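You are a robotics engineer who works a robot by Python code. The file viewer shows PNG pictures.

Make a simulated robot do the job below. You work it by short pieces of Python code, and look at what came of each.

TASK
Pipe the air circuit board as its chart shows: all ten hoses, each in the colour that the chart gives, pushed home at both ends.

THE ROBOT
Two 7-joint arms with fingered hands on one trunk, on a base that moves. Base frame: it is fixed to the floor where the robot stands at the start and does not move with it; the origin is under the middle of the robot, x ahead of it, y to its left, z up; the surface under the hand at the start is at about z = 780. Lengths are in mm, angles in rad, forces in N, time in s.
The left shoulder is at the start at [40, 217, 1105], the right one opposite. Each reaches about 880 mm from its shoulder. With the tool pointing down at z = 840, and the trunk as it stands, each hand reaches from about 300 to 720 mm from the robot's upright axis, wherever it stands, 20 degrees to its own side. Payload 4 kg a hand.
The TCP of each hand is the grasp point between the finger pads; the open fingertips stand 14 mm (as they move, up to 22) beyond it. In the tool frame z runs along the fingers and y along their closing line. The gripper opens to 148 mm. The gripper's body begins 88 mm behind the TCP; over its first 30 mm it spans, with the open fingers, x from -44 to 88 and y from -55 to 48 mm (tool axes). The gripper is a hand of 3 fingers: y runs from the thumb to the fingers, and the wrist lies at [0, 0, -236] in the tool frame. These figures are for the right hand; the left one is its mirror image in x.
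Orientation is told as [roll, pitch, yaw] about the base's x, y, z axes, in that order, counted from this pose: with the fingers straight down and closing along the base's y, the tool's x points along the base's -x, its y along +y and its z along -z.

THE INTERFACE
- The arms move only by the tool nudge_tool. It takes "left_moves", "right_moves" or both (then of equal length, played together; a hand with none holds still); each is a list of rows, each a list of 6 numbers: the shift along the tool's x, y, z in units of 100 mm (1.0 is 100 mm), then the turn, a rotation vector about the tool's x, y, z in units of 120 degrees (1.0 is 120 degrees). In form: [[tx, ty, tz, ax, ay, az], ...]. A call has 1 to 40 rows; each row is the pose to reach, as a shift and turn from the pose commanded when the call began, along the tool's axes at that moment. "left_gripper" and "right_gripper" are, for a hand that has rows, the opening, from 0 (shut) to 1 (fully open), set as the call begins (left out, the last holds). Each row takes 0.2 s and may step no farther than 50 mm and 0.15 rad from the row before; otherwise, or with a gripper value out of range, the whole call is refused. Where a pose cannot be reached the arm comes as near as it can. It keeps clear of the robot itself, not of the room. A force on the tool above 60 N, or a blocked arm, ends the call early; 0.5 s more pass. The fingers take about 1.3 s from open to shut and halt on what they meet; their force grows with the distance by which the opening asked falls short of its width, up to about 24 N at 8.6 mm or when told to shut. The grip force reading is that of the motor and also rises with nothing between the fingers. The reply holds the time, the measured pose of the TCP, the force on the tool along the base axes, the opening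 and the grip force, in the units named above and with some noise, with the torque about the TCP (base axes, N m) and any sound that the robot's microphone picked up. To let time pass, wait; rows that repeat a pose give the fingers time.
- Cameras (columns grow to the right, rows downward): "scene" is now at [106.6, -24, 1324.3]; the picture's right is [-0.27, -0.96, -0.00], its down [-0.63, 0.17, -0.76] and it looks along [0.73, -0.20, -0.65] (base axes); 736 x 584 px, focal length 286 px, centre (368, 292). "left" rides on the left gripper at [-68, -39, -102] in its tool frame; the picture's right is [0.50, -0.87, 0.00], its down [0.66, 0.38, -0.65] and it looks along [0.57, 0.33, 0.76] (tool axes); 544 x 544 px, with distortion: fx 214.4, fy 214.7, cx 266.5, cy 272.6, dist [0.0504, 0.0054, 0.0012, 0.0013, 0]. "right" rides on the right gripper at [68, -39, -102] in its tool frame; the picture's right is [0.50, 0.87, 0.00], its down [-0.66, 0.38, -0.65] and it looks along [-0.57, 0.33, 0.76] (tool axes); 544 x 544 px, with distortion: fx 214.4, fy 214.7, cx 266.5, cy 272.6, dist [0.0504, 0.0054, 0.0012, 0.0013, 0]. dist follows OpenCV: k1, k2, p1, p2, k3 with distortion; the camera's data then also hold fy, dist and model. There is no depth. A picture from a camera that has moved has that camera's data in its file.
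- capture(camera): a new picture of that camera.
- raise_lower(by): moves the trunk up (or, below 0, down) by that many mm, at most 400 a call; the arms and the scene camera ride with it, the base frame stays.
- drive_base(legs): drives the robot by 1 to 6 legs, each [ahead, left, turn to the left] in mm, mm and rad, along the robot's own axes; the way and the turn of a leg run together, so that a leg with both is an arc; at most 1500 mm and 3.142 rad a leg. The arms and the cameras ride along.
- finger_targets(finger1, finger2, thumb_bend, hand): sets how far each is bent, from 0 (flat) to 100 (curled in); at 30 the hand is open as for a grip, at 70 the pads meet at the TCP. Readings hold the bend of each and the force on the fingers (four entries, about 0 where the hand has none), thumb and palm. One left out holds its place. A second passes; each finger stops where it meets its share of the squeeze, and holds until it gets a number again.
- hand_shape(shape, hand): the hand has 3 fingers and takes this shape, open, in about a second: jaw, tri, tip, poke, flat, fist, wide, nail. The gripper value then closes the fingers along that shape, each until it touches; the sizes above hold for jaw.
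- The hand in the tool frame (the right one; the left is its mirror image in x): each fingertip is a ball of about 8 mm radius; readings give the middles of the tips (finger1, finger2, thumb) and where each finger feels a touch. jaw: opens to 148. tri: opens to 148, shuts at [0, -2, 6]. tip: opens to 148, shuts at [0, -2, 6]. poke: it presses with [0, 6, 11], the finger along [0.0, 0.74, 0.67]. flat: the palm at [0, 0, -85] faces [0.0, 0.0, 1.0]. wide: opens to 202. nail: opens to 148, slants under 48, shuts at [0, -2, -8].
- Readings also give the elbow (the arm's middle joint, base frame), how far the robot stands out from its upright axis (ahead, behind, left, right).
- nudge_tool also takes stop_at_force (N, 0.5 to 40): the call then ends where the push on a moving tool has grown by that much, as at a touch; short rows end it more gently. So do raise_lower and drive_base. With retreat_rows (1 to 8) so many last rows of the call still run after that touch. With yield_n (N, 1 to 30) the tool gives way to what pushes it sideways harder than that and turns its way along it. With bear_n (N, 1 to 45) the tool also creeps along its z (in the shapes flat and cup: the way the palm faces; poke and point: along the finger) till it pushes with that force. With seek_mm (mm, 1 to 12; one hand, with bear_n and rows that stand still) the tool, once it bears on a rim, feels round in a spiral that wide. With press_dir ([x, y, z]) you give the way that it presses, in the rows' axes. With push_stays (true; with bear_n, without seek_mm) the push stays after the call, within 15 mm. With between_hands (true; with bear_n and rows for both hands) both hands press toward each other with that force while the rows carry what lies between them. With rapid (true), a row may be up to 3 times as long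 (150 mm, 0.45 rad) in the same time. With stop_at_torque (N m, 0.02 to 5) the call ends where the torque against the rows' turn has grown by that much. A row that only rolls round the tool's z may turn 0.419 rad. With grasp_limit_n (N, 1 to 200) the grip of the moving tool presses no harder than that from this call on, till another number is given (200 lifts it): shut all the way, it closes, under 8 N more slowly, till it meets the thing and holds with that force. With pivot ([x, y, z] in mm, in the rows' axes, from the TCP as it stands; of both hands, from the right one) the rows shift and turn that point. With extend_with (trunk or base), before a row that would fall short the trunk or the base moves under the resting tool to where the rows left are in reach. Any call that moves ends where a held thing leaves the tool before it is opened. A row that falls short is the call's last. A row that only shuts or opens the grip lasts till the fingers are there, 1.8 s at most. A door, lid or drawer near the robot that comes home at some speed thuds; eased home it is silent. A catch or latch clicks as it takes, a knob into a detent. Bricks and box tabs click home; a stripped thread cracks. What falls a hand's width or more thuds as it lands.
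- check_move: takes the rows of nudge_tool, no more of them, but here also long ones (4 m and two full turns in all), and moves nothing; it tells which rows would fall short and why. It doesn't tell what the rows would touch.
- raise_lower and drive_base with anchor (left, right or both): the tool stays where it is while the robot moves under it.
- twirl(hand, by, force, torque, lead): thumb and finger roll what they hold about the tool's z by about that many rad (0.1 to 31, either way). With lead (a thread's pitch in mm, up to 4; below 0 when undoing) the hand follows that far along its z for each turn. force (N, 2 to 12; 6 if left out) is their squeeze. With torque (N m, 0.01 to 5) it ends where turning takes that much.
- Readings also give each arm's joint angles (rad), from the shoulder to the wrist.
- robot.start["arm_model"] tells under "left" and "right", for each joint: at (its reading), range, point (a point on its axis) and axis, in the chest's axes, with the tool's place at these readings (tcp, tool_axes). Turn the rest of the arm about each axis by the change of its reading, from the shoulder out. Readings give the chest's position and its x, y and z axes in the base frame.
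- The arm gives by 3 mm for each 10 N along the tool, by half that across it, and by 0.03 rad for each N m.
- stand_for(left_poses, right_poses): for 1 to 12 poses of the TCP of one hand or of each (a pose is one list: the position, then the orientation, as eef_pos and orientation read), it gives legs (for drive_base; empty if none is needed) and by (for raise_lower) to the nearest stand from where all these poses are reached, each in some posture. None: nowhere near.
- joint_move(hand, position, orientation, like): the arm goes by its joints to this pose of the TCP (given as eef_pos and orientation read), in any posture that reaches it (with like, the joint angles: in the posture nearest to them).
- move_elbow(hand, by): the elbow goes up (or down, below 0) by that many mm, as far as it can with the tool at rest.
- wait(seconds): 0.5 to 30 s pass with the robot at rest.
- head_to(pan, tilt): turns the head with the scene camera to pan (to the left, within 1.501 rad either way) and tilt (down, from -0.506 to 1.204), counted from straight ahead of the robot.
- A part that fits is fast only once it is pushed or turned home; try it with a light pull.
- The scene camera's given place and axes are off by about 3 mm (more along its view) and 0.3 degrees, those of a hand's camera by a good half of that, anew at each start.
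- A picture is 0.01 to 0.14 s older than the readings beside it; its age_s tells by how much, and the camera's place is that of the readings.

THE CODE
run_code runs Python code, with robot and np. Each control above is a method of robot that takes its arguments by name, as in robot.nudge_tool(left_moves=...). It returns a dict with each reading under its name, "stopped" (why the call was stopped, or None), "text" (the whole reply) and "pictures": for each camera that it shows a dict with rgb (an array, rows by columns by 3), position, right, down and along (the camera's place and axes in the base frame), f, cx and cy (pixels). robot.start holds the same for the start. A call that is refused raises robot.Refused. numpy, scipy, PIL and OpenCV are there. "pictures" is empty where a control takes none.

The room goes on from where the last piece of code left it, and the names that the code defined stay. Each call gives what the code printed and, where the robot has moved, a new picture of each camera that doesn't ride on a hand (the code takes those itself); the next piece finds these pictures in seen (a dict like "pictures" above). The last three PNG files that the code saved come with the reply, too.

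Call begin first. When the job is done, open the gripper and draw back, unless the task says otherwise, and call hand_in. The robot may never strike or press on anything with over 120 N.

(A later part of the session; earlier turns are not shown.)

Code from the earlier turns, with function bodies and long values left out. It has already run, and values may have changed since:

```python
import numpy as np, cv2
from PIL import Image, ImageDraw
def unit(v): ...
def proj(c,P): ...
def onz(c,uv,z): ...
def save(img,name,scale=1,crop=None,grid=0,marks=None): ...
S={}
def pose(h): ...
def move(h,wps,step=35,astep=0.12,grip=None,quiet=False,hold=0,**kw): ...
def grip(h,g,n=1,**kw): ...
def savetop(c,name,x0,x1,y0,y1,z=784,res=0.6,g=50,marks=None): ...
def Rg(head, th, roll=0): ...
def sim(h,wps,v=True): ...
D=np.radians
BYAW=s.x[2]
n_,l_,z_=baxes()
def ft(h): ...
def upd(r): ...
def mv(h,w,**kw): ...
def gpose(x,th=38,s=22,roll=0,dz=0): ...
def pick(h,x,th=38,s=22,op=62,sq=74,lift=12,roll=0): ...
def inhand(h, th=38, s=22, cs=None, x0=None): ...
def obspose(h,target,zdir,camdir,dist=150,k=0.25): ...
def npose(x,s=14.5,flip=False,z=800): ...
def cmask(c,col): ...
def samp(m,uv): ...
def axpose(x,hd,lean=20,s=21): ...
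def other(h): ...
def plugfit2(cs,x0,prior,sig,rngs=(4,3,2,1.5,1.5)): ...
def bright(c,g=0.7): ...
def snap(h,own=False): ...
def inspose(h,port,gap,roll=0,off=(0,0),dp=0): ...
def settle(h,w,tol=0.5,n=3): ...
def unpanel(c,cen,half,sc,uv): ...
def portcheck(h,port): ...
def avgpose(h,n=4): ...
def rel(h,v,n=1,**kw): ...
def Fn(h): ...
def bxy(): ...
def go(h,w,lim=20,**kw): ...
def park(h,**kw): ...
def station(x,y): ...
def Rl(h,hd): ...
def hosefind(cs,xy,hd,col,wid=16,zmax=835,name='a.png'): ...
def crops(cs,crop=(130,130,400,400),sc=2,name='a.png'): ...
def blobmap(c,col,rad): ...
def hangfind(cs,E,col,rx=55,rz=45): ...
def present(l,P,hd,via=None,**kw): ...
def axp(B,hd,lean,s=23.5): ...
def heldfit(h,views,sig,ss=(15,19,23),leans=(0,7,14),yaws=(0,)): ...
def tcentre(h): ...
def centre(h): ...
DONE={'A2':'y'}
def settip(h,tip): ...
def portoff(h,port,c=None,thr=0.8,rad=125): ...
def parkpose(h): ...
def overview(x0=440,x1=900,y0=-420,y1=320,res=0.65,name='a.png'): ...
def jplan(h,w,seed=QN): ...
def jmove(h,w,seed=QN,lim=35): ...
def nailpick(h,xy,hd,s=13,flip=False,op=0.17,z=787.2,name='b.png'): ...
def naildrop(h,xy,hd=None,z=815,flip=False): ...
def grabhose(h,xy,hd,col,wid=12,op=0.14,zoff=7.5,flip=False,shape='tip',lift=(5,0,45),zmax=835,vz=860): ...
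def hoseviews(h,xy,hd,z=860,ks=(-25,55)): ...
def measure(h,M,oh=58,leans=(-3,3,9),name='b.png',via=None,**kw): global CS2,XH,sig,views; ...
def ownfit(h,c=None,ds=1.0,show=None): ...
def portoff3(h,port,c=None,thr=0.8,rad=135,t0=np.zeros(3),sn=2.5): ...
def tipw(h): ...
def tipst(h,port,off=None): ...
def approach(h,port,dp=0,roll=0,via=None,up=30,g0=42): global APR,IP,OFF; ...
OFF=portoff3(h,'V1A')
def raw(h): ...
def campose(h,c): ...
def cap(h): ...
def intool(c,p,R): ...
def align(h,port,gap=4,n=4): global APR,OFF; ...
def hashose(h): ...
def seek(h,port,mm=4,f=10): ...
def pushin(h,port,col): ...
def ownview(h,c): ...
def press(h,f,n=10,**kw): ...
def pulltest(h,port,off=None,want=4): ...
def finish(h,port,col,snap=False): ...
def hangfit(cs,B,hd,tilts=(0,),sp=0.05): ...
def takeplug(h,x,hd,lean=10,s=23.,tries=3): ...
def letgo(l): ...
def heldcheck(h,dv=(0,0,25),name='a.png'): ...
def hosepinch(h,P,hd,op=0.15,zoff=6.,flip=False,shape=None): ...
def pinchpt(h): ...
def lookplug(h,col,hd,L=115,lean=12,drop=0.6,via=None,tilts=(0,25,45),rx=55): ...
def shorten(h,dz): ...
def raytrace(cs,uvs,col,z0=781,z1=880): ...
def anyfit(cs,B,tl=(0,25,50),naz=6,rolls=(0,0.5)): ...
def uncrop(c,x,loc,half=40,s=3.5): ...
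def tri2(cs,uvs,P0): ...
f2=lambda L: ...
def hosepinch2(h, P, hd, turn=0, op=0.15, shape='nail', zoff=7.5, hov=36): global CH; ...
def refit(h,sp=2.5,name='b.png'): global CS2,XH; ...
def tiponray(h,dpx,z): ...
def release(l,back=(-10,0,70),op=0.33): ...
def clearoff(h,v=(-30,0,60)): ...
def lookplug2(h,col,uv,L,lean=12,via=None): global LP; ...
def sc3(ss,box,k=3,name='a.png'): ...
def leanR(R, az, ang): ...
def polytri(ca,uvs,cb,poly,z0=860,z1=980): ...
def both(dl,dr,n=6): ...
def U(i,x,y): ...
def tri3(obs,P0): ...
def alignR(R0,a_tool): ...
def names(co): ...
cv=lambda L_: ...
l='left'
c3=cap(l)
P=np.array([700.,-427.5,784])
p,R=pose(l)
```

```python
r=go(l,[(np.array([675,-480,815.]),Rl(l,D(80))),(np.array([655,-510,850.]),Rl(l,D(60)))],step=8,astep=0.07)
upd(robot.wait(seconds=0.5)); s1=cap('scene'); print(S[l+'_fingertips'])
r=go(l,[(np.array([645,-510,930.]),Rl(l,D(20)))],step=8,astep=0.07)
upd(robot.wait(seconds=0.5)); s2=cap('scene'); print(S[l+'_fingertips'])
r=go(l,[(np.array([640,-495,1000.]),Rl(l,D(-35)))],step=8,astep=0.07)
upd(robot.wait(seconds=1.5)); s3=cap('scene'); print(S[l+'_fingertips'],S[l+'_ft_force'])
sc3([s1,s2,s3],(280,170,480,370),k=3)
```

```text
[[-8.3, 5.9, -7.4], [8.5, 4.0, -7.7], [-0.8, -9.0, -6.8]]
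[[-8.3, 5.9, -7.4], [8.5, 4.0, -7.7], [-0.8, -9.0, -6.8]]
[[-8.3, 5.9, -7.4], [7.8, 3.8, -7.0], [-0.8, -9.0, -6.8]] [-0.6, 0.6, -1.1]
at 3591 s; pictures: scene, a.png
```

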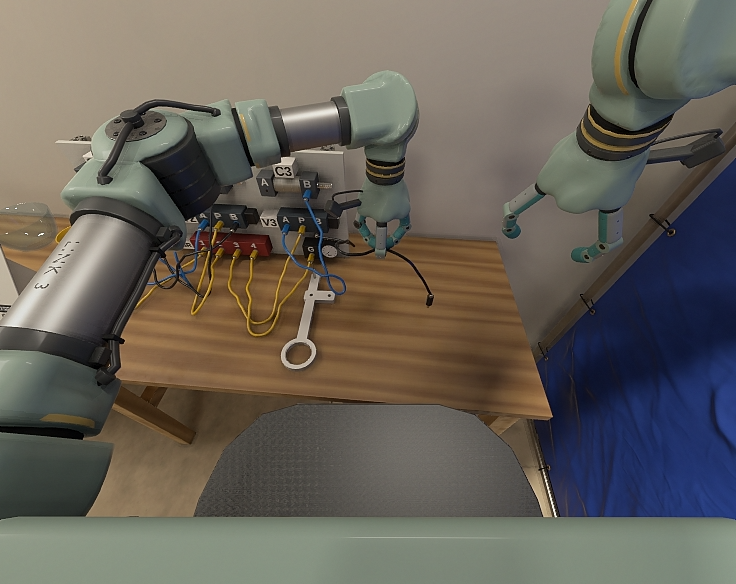

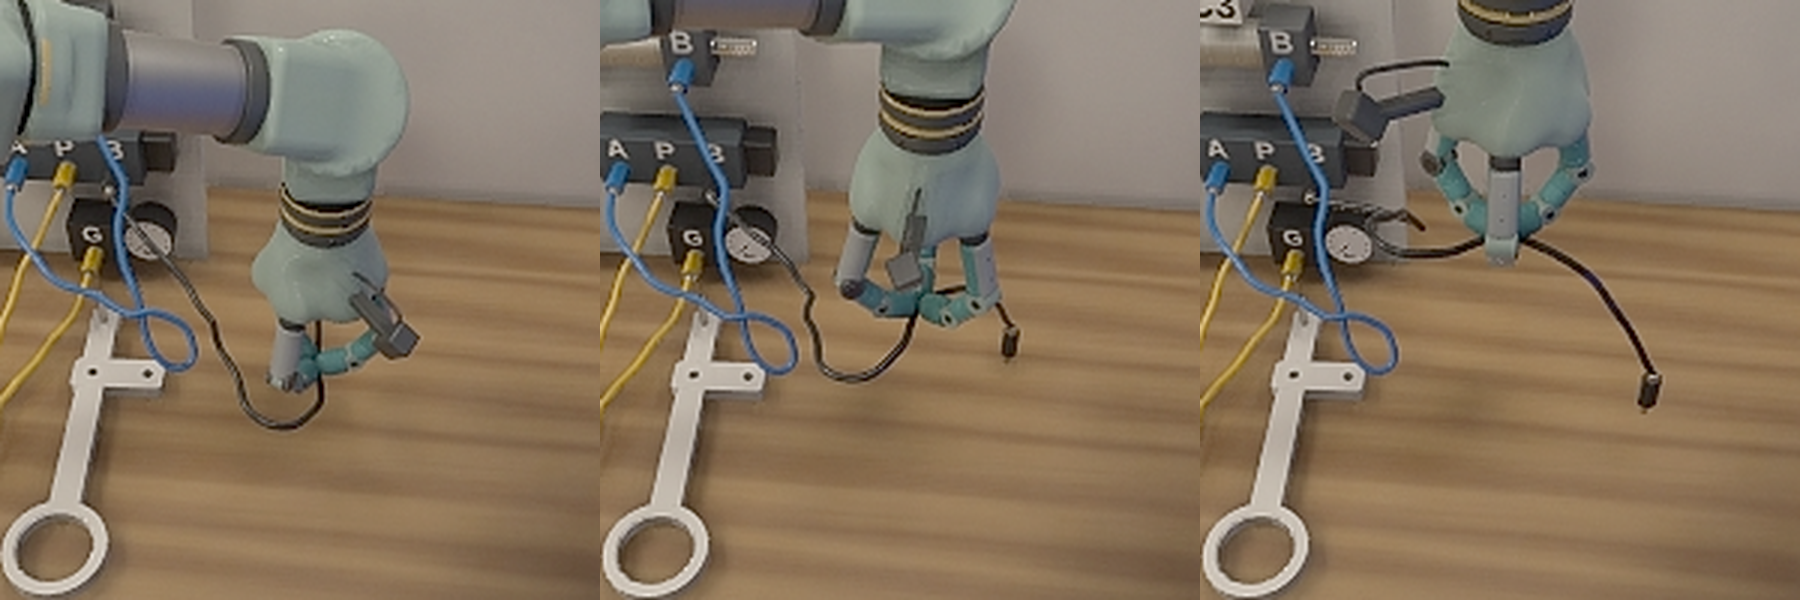

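```python
h='right'; upd(robot.wait(seconds=2))
x,hd=lookplug2(h,'k',(429.7,300.3),195,lean=12); print(x,np.degrees(hd))
```

```text
guess [ 606.43 -608.42  881.6 ] -107
blob [ 622.69 -606.46  867.1 ] 0.22
hang [ 617.99 -610.31  857.01] [ 0.  0. -1.] tilt 0 0.78
rel [ -19.36 -112.49 -137.7 ] hd -100
[ 617.99 -610.31  857.01   -1.65   -1.57   -0.02] -99.76369606411208
at 3601 s; pictures: scene, a.png
```

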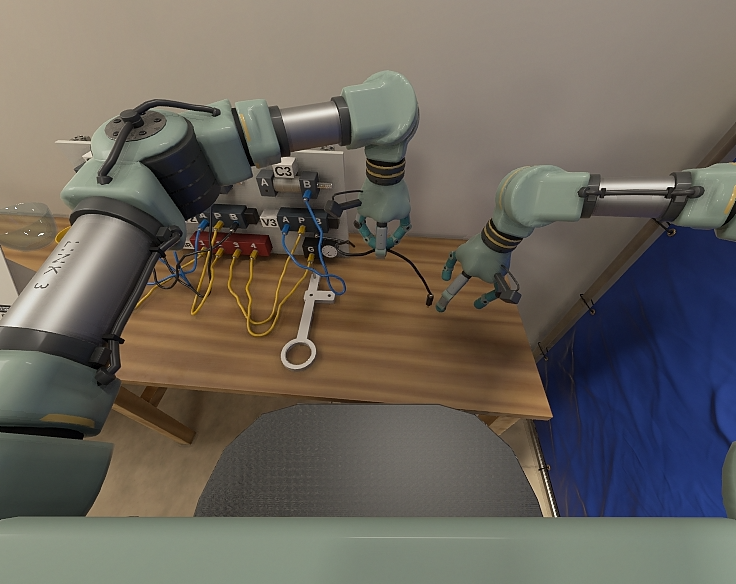

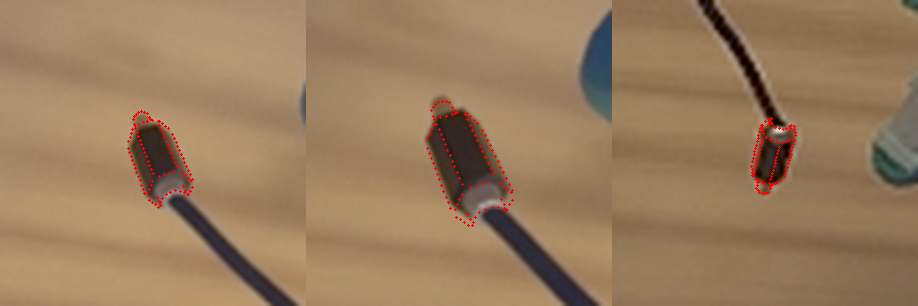

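```python
takeplug(h,x,hd,lean=12,s=18.5)
print(S[h+'_gripper_width'],S[h+'_gripper_force'],S[h+'_fingertips'])
p,R=pose(h); print(R.T@(x[:3]+[0,0,-12]-p))
c=cap(h); save(bright(c)['rgb'],'a.png',scale=4,crop=(190,170,350,310),grid=10)
```

```text
refit [ 0.62 -0.93  1.12] 0.65
recentre [-0.15 -0.96 -0.75] 0.72
w 11.4 [20.8, 20.9] centre [1.38 0.68 4.53] 6.8
11.4 23.7 [[10.7, 7.0, 5.2], [-8.3, 4.8, 4.7], [-0.2, -10.2, 5.0]]
[-0.18 -6.7  36.71]
at 3611 s; pictures: scene, a.png
```

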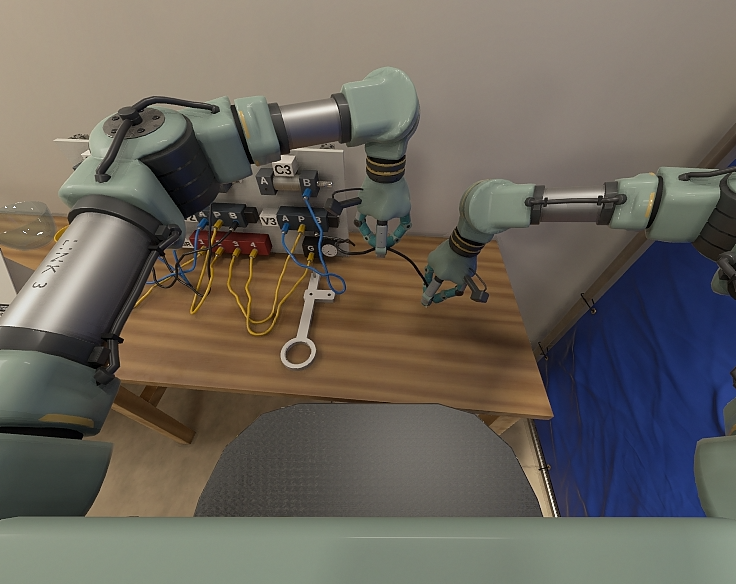

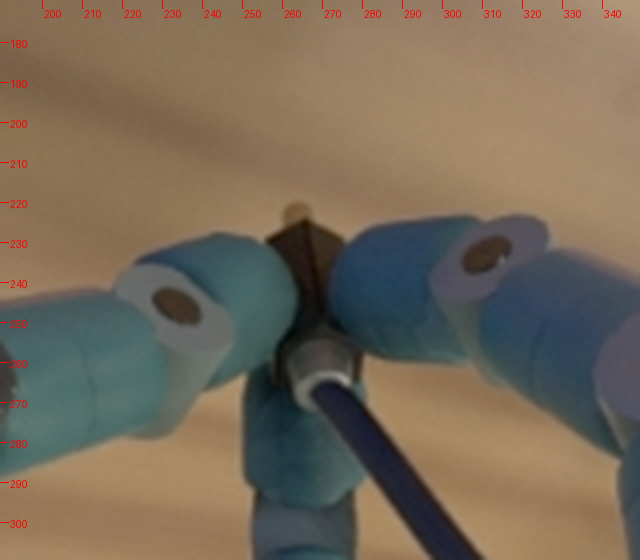

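```python
p,R=pose('left'); move('left',(p+[0,0,-35],R),step=8,quiet=True)
release('left',(-10,30,75),op=0.36)
p,R=pose('left'); go('left',(p+[-50,70,30],R))
p,R=pose(h); go(h,(p+[15,40,80],R),step=12)
upd(robot.wait(seconds=0.5)); s3=cap('scene'); save(bright(s3)['rgb'],'a.png',scale=4,crop=(270,180,490,360),grid=20)
print(S[h+'_gripper_width'],S[h+'_gripper_force'],S[h+'_fingertips'])
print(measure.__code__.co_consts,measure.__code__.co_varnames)
```

```text
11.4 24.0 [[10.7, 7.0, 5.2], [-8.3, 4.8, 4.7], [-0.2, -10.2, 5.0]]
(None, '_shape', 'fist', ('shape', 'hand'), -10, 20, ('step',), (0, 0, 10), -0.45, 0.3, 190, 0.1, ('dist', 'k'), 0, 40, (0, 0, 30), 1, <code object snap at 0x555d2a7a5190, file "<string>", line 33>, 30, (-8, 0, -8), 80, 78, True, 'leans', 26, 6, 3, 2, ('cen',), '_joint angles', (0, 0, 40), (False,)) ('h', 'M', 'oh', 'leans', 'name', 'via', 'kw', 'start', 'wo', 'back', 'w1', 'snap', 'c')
at 3623 s; pictures: scene, a.png
```

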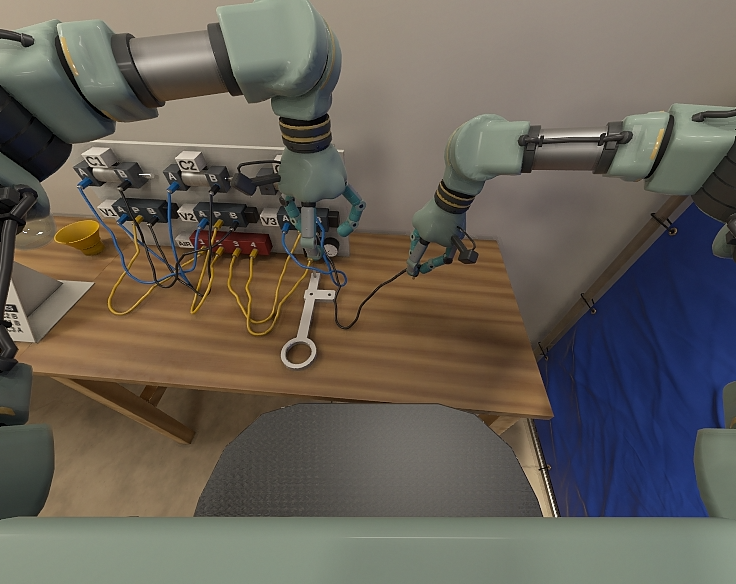

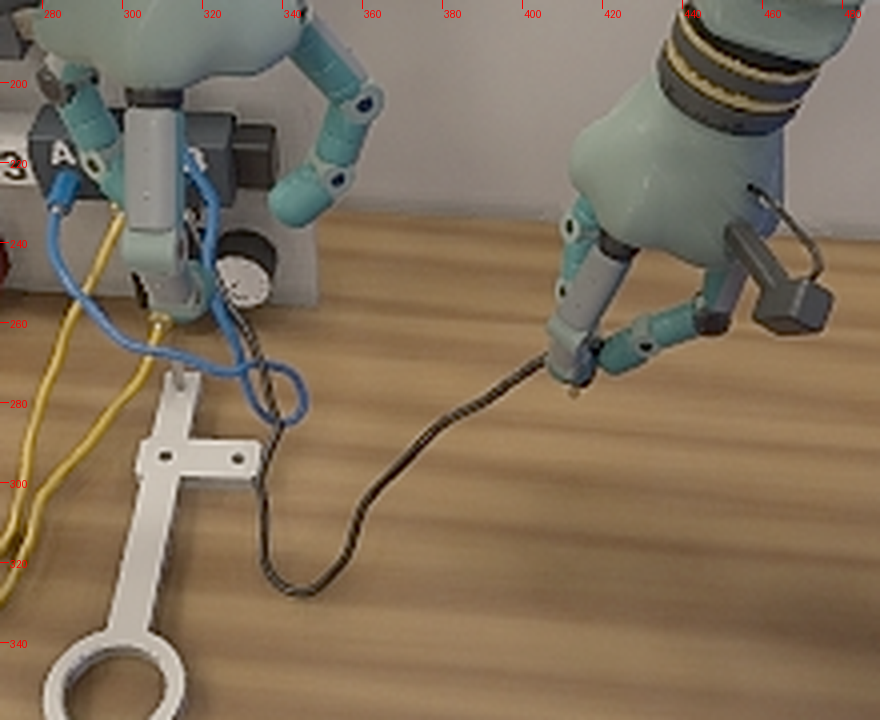

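```python
park('left')
measure(h,(672,-515,985),oh=50,leans=(0,6,12)); print(S[h+'_gripper_width'],S[h+'_gripper_force'],S[h+'_fingertips'])
```

```text
top [(np.float64(0.56), [1.6, -1.6, 36.7]), (np.float64(0.5), [0.6, 0.2, 36.3]), (np.float64(0.49), [1.0, -0.1, 36.3])]
held: s 20.1 yaw -0.8 pitch 5.3 score 0.55 shifts [-0.46  0.78 -0.42 -1.83  0.13 -0.12] tip [ 1.75 -1.92 36.77]
left [1.234, 0.846, -1.351, 2.115, 0.949, -0.719, 1.63]
11.4 23.8 [[10.7, 7.0, 5.2], [-8.3, 4.8, 4.7], [-0.8, -10.3, 4.1]]
at 3649 s; pictures: scene, b.png
```

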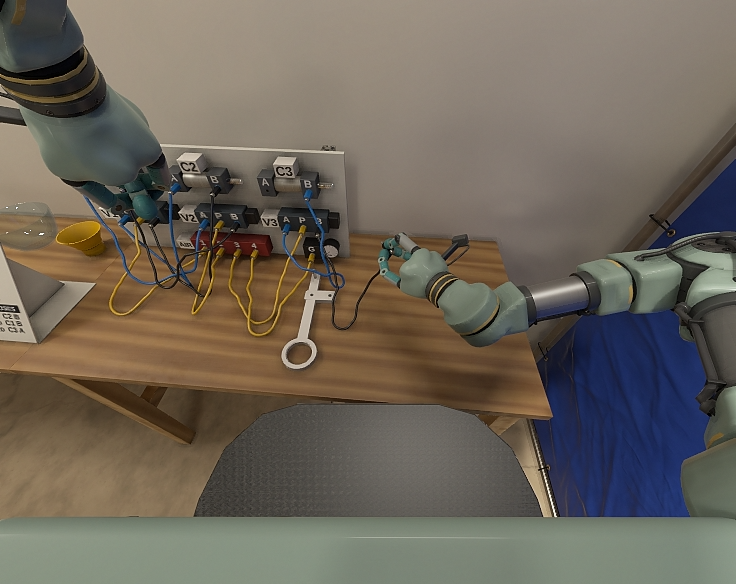

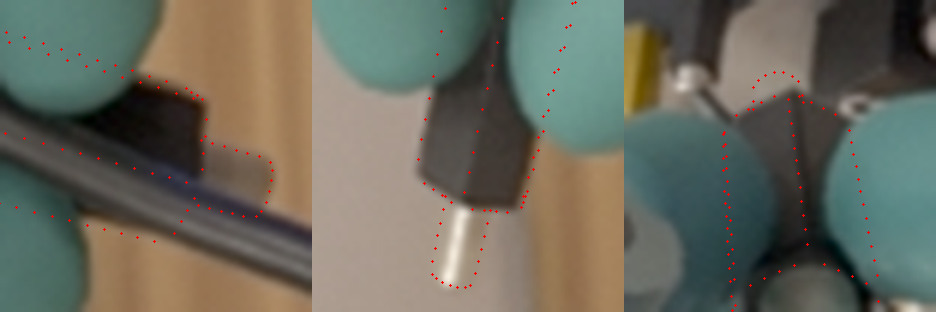

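```python
park('left')
port='C3A'; w0=inspose(h,port,45); print(w0[0])
r=go(h,(np.array([635,-500,1050.]),w0[1]),step=12,stop_at_force=4)
upd(robot.wait(seconds=0.5)); s1=cap('scene'); print(S[h+'_ft_force'])
station(112,-360); upd(robot.wait(seconds=0.5)); s2=cap('scene'); print(S[h+'_ft_force'],S[h+'_fingertips'])
sc3([s1,s2],(260,170,480,380),k=4)
save(bright(cap(h))['rgb'],'b.png',scale=1.5)
```

```text
[ 748.52 -223.33 1017.16]
[0.6, -0.7, -0.9]
base [ 113.2 -360.7] -0.004 
[0.1, 0.2, -0.2] [[10.3, 6.8, 4.6], [-8.3, 4.8, 4.7], [-0.8, -10.3, 4.1]]
at 3660 s; pictures: scene, a.png, b.png
```

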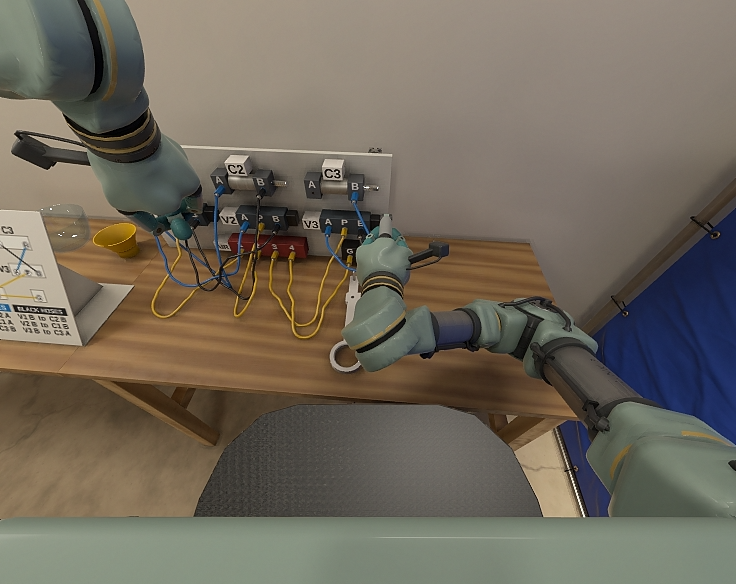

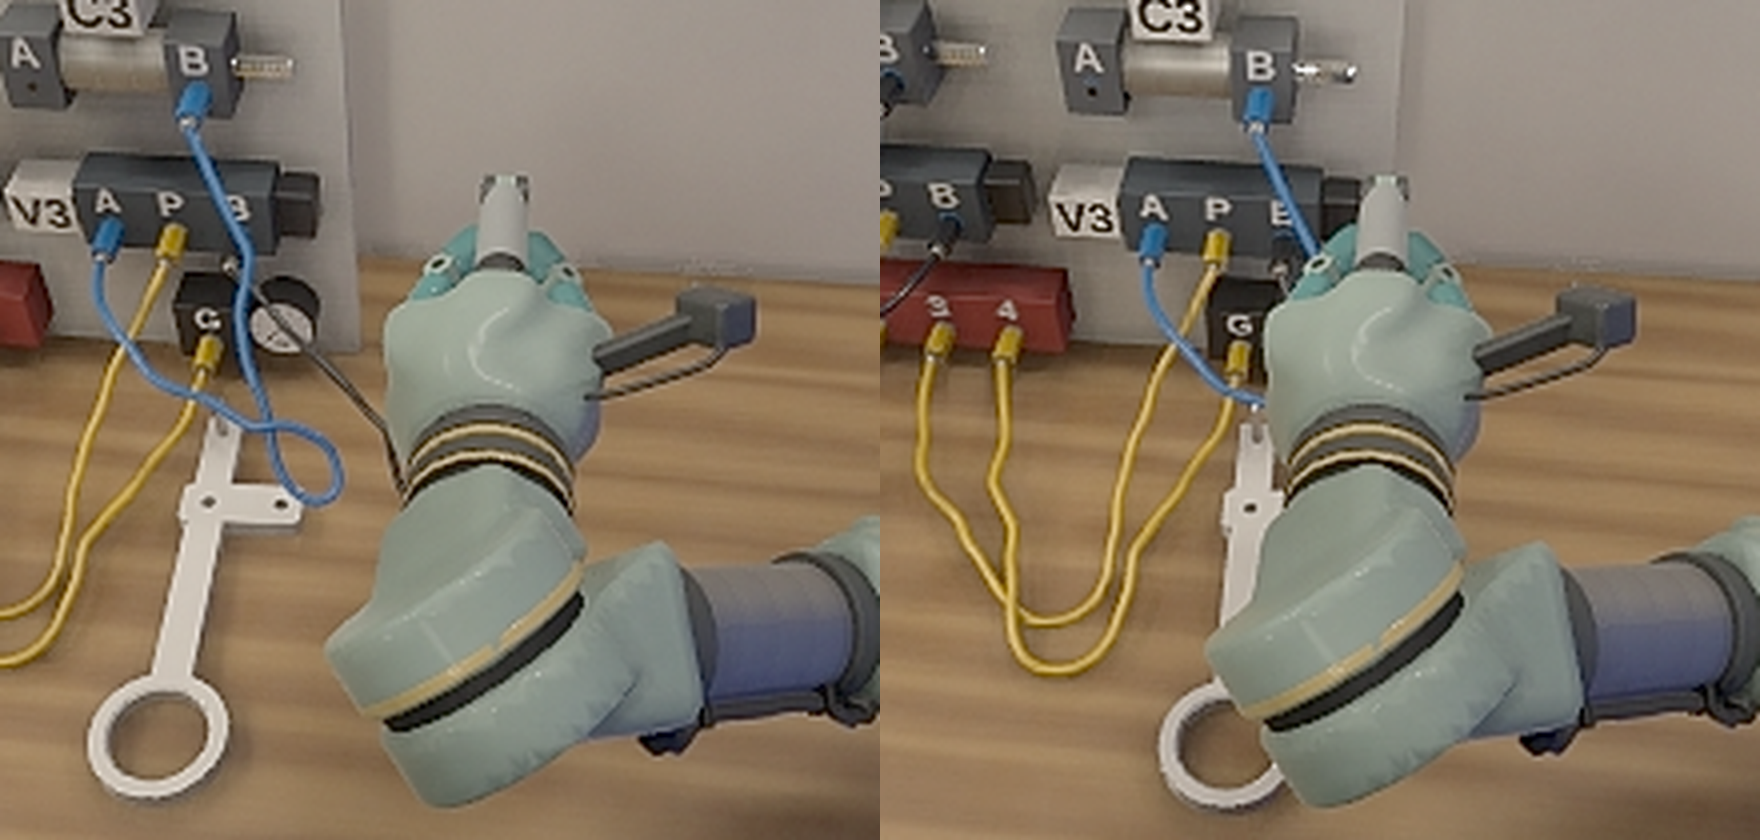

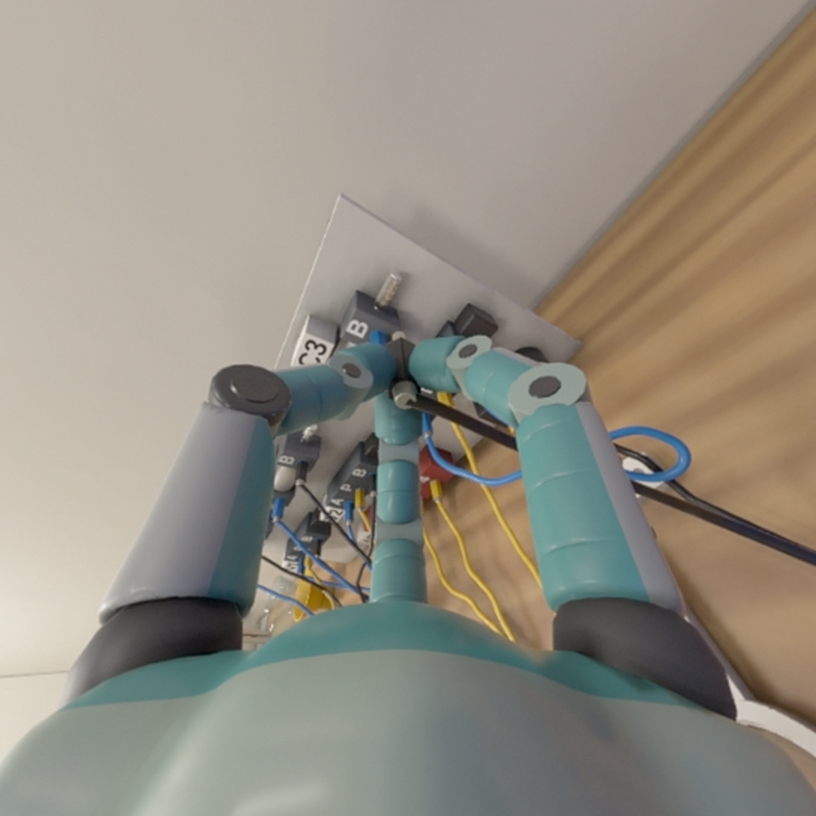

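```python
station(122,-250); upd(robot.wait(seconds=0.5)); print(S[h+'_ft_force'],S[h+'_fingertips'],pose(h)[0])
r=go(h,(np.array([660,-232,1040.]),w0[1]),step=12,stop_at_force=4); upd(robot.wait(seconds=0.5))
s2=cap('scene'); cl=cap('left'); c=cap(h)
save(bright(s2)['rgb'],'a.png',scale=4,crop=(300,170,520,390))
Image.fromarray(np.hstack([bright(q)['rgb'] for q in (cl,c)])).resize((1632,816),Image.LANCZOS).save('b.png')
```

```text
base [ 121.2 -250.9] 0.001 
[-0.4, 0.9, 0.5] [[10.3, 6.8, 4.6], [-8.3, 4.8, 4.7], [-0.8, -10.3, 4.1]] [ 648.5 -280.1 1049.7]
at 3667 s; pictures: scene, a.png, b.png
```

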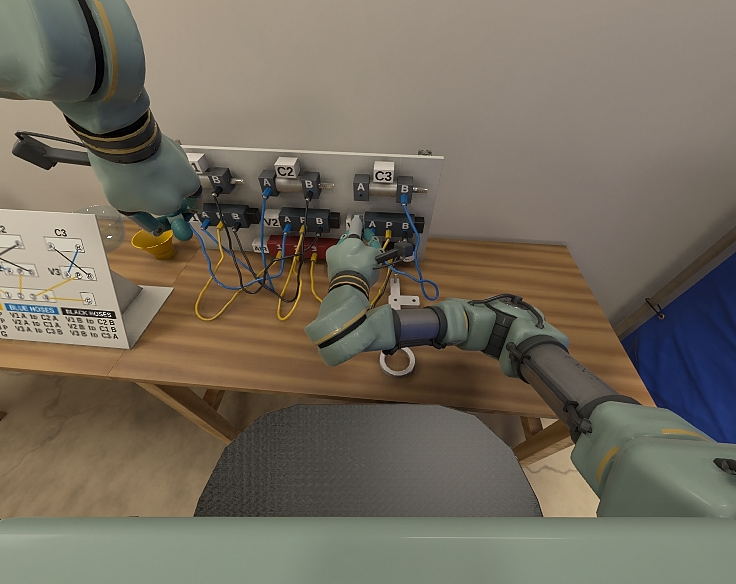

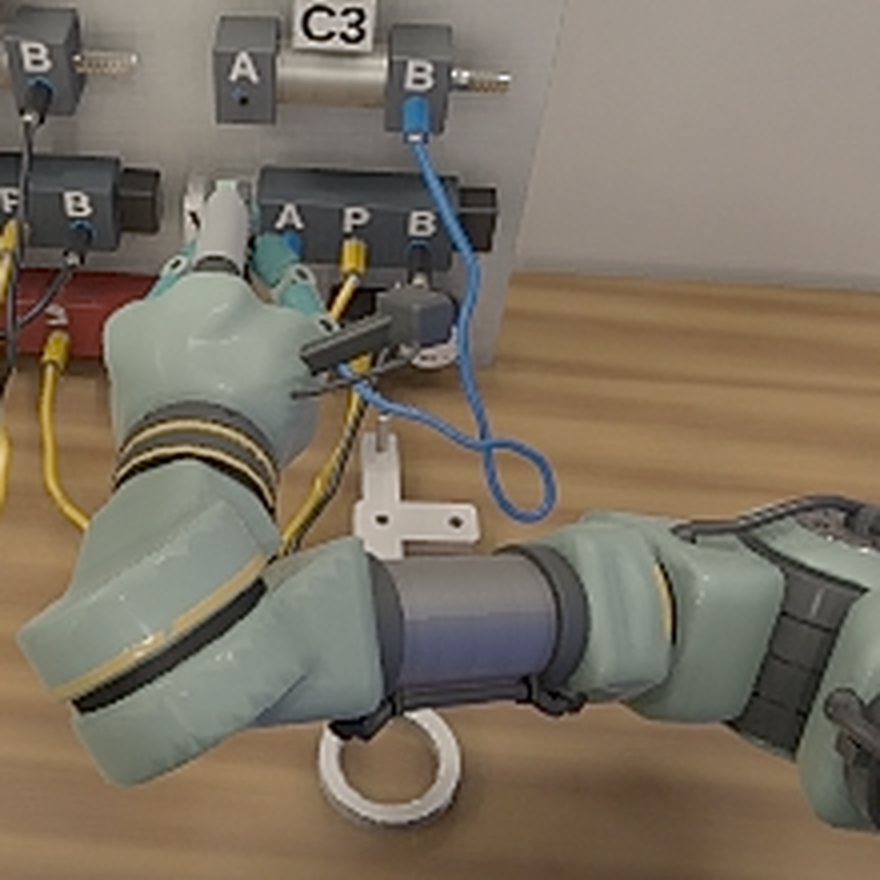

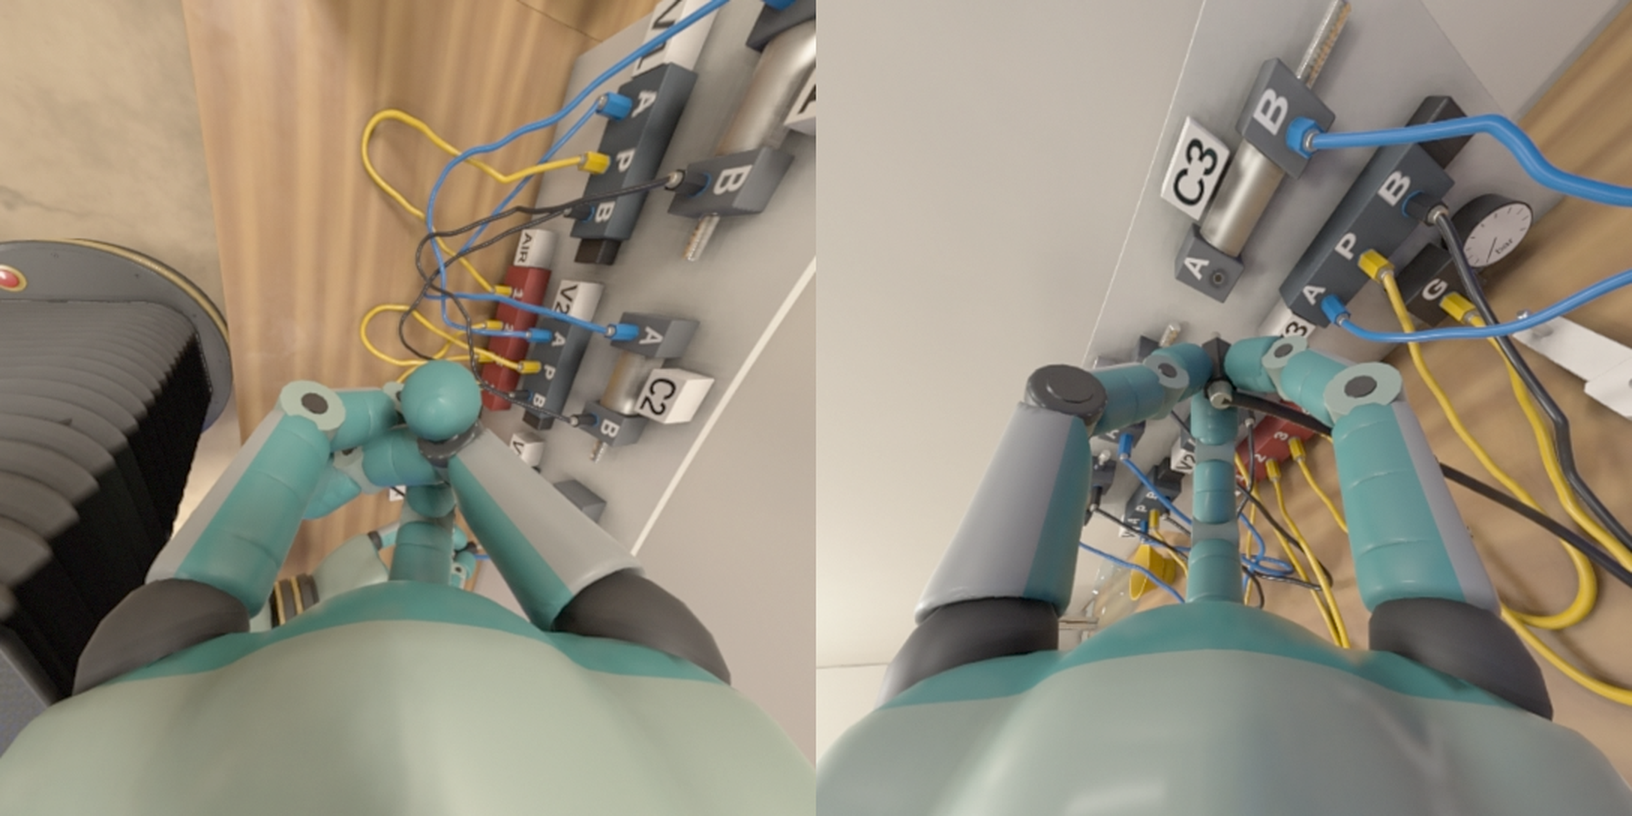

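```python
approach(h,port,dp=0,up=10,via=[(np.array([700,-226,1025.]),w0[1])])
c=cap(h); tw=tipw(h); print(tw,OFF)
save(bright(c)['rgb'],'c.png',scale=12,crop=(235,200,295,255),grid=5,marks=[proj(c,tw),proj(c,tw+n_*4)])
save(bright(c)['rgb'],'b.png',scale=3,crop=(140,120,400,380)); print(proj(c,tw),proj(c,tw+n_*4))
```

```text
no rings
no rings
  err n,l,z [ 0.75  0.48 -0.53]
no rings
  err n,l,z [ 0.8  -0.31 -0.47]
[ 824.77 -231.47 1016.02] [0. 0. 0.]
[265.43 223.51] [265.02 220.57]
at 3675 s; pictures: scene, c.png, b.png
```

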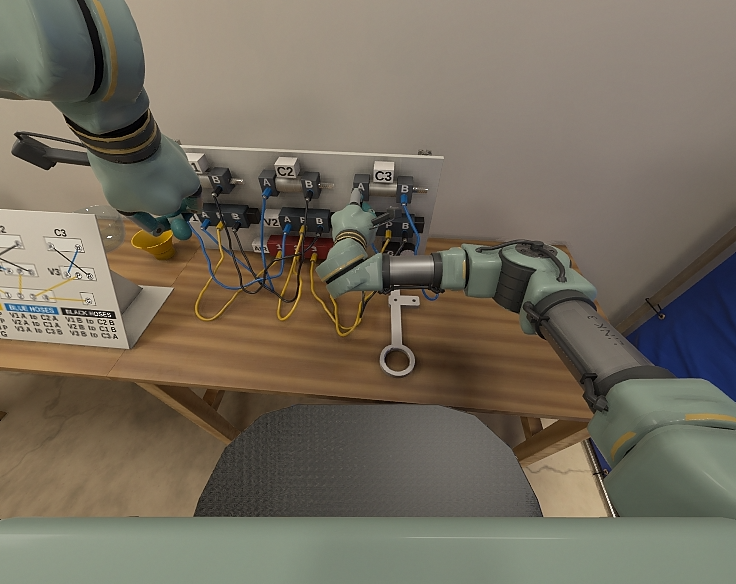

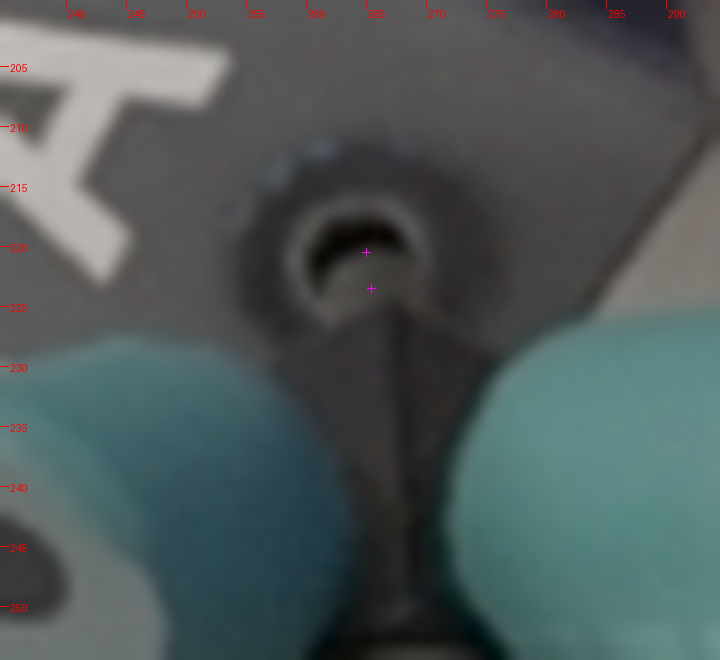

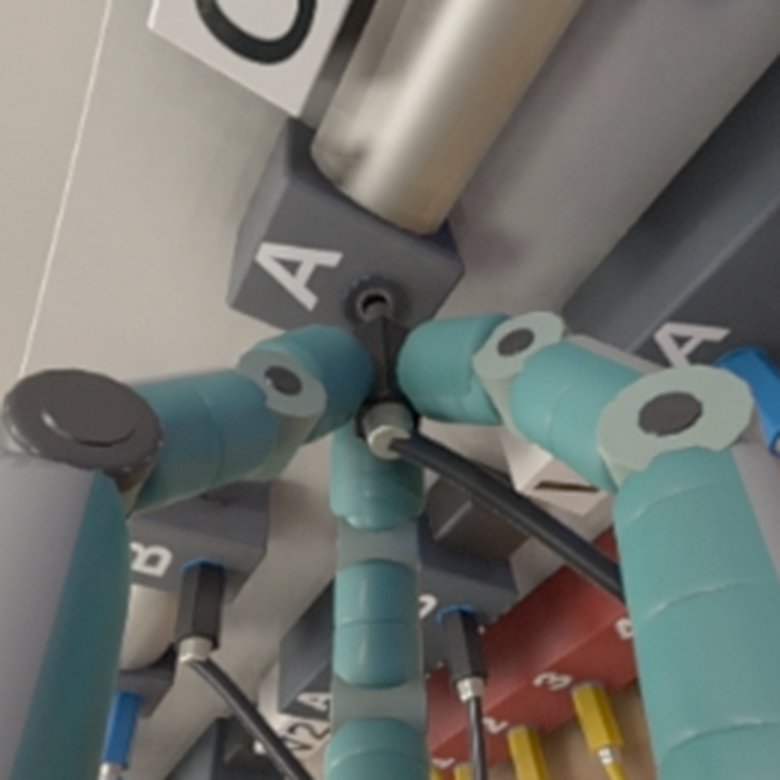

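```python
dv=-0.6*unit(c['right']-n_*(c['right']@n_)); r=rel(h,dv,1)
ok=pushin(h,port,'k'); print(ok,len(DONE))
```

```text
tip depth 5.0 lat 1.2 z 0.7 F [-2.  -0.7  0.2]
press 19 heard: snap tip depth 12.0 lat 0.9 z -0.5 F [-13.9  -2.8   0.1]
press 21  tip depth 12.2 lat 0.9 z -0.5 F [-20.2  -3.6   0.4]
tip depth 10.1 lat -0.1 z -0.5 F [ 5.2  0.3 -0.9]
pull ok True
True 20
at 3698 s; pictures: scene, a.png
```

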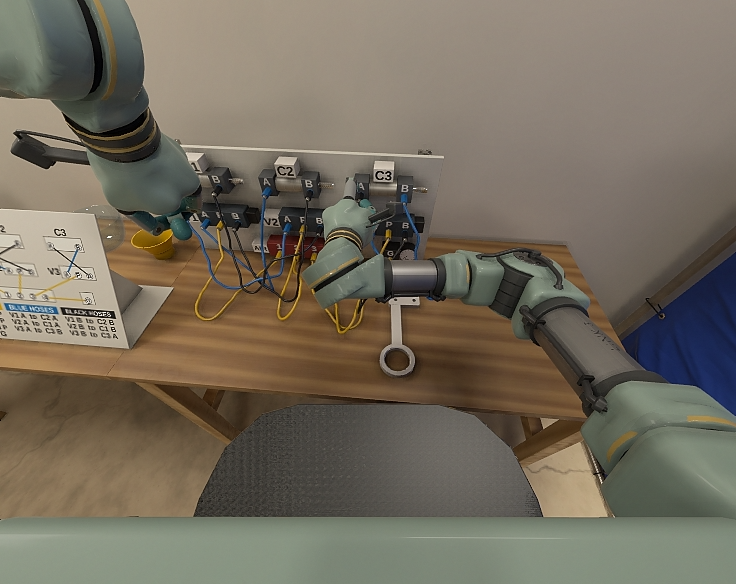

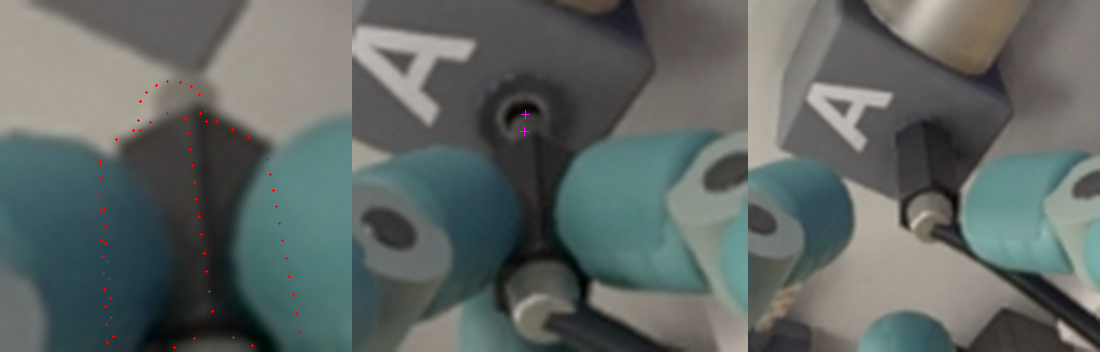

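```python
clearoff(h,(-30,-10,60)); park('left'); station(100,-150)
s=cap('scene'); save(bright(s)['rgb'],'a.png',scale=4,crop=(170,130,530,400))
```

```text
base [ 100.4 -150.8] -0.001
at 3709 s; pictures: scene, a.png
```

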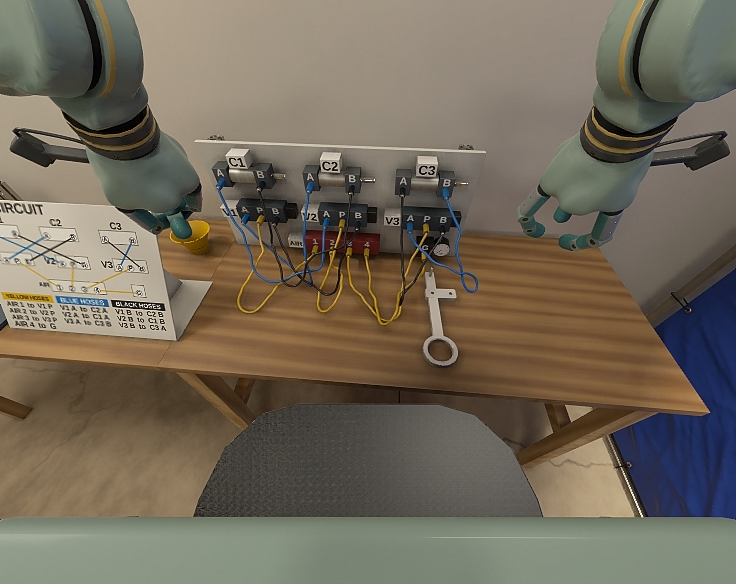

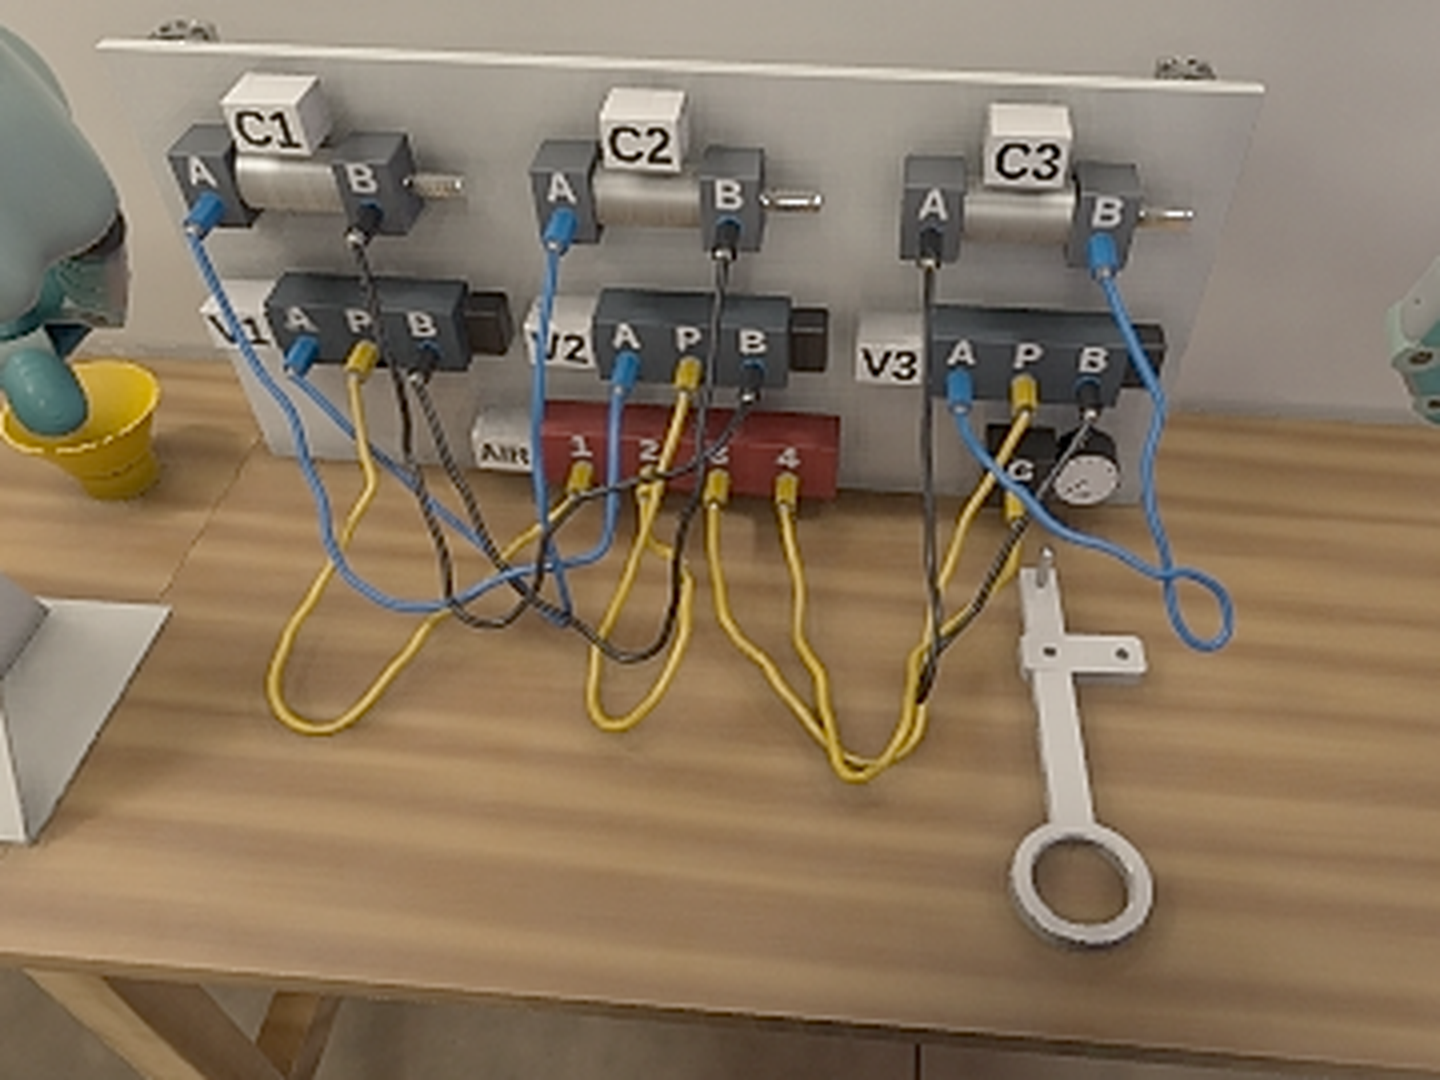

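```python
upd(robot.hand_shape(shape='fist',hand='right'))
if S['left_shape']!='fist': upd(robot.hand_shape(shape='fist',hand='left'))
Rv=Rg(BYAW,D(38)); INS={}
def topshot(hh_,y,z=1085,off=72):
    xf=847.5+0.083*(y+22); w=(np.array([xf-off,y,z]),Rv)
    sim(hh_,[(w[0]+[-110,0,15],Rv),w])
    go(hh_,[(w[0]+[-110,0,15],Rv),w],lim=12); upd(robot.wait(seconds=0.6)); INS[(hh_,y)]=cap(hh_)
    go(hh_,(w[0]+[-110,0,15],Rv),lim=12)
topshot('right',-205,off=85)
save(bright(INS[('right',-205)])['rgb'],'a.png',scale=2.2)
```

```text
sim q [ 1.79  0.31 -1.56  1.56  1.7  -1.8  -1.23] err [0.02 0.  ] {'board': 125, 'chart': 455, 'table': 347, 'tarp': 499, 'wall': 281, 'arm': 140}
at 3716 s; pictures: scene, a.png
```

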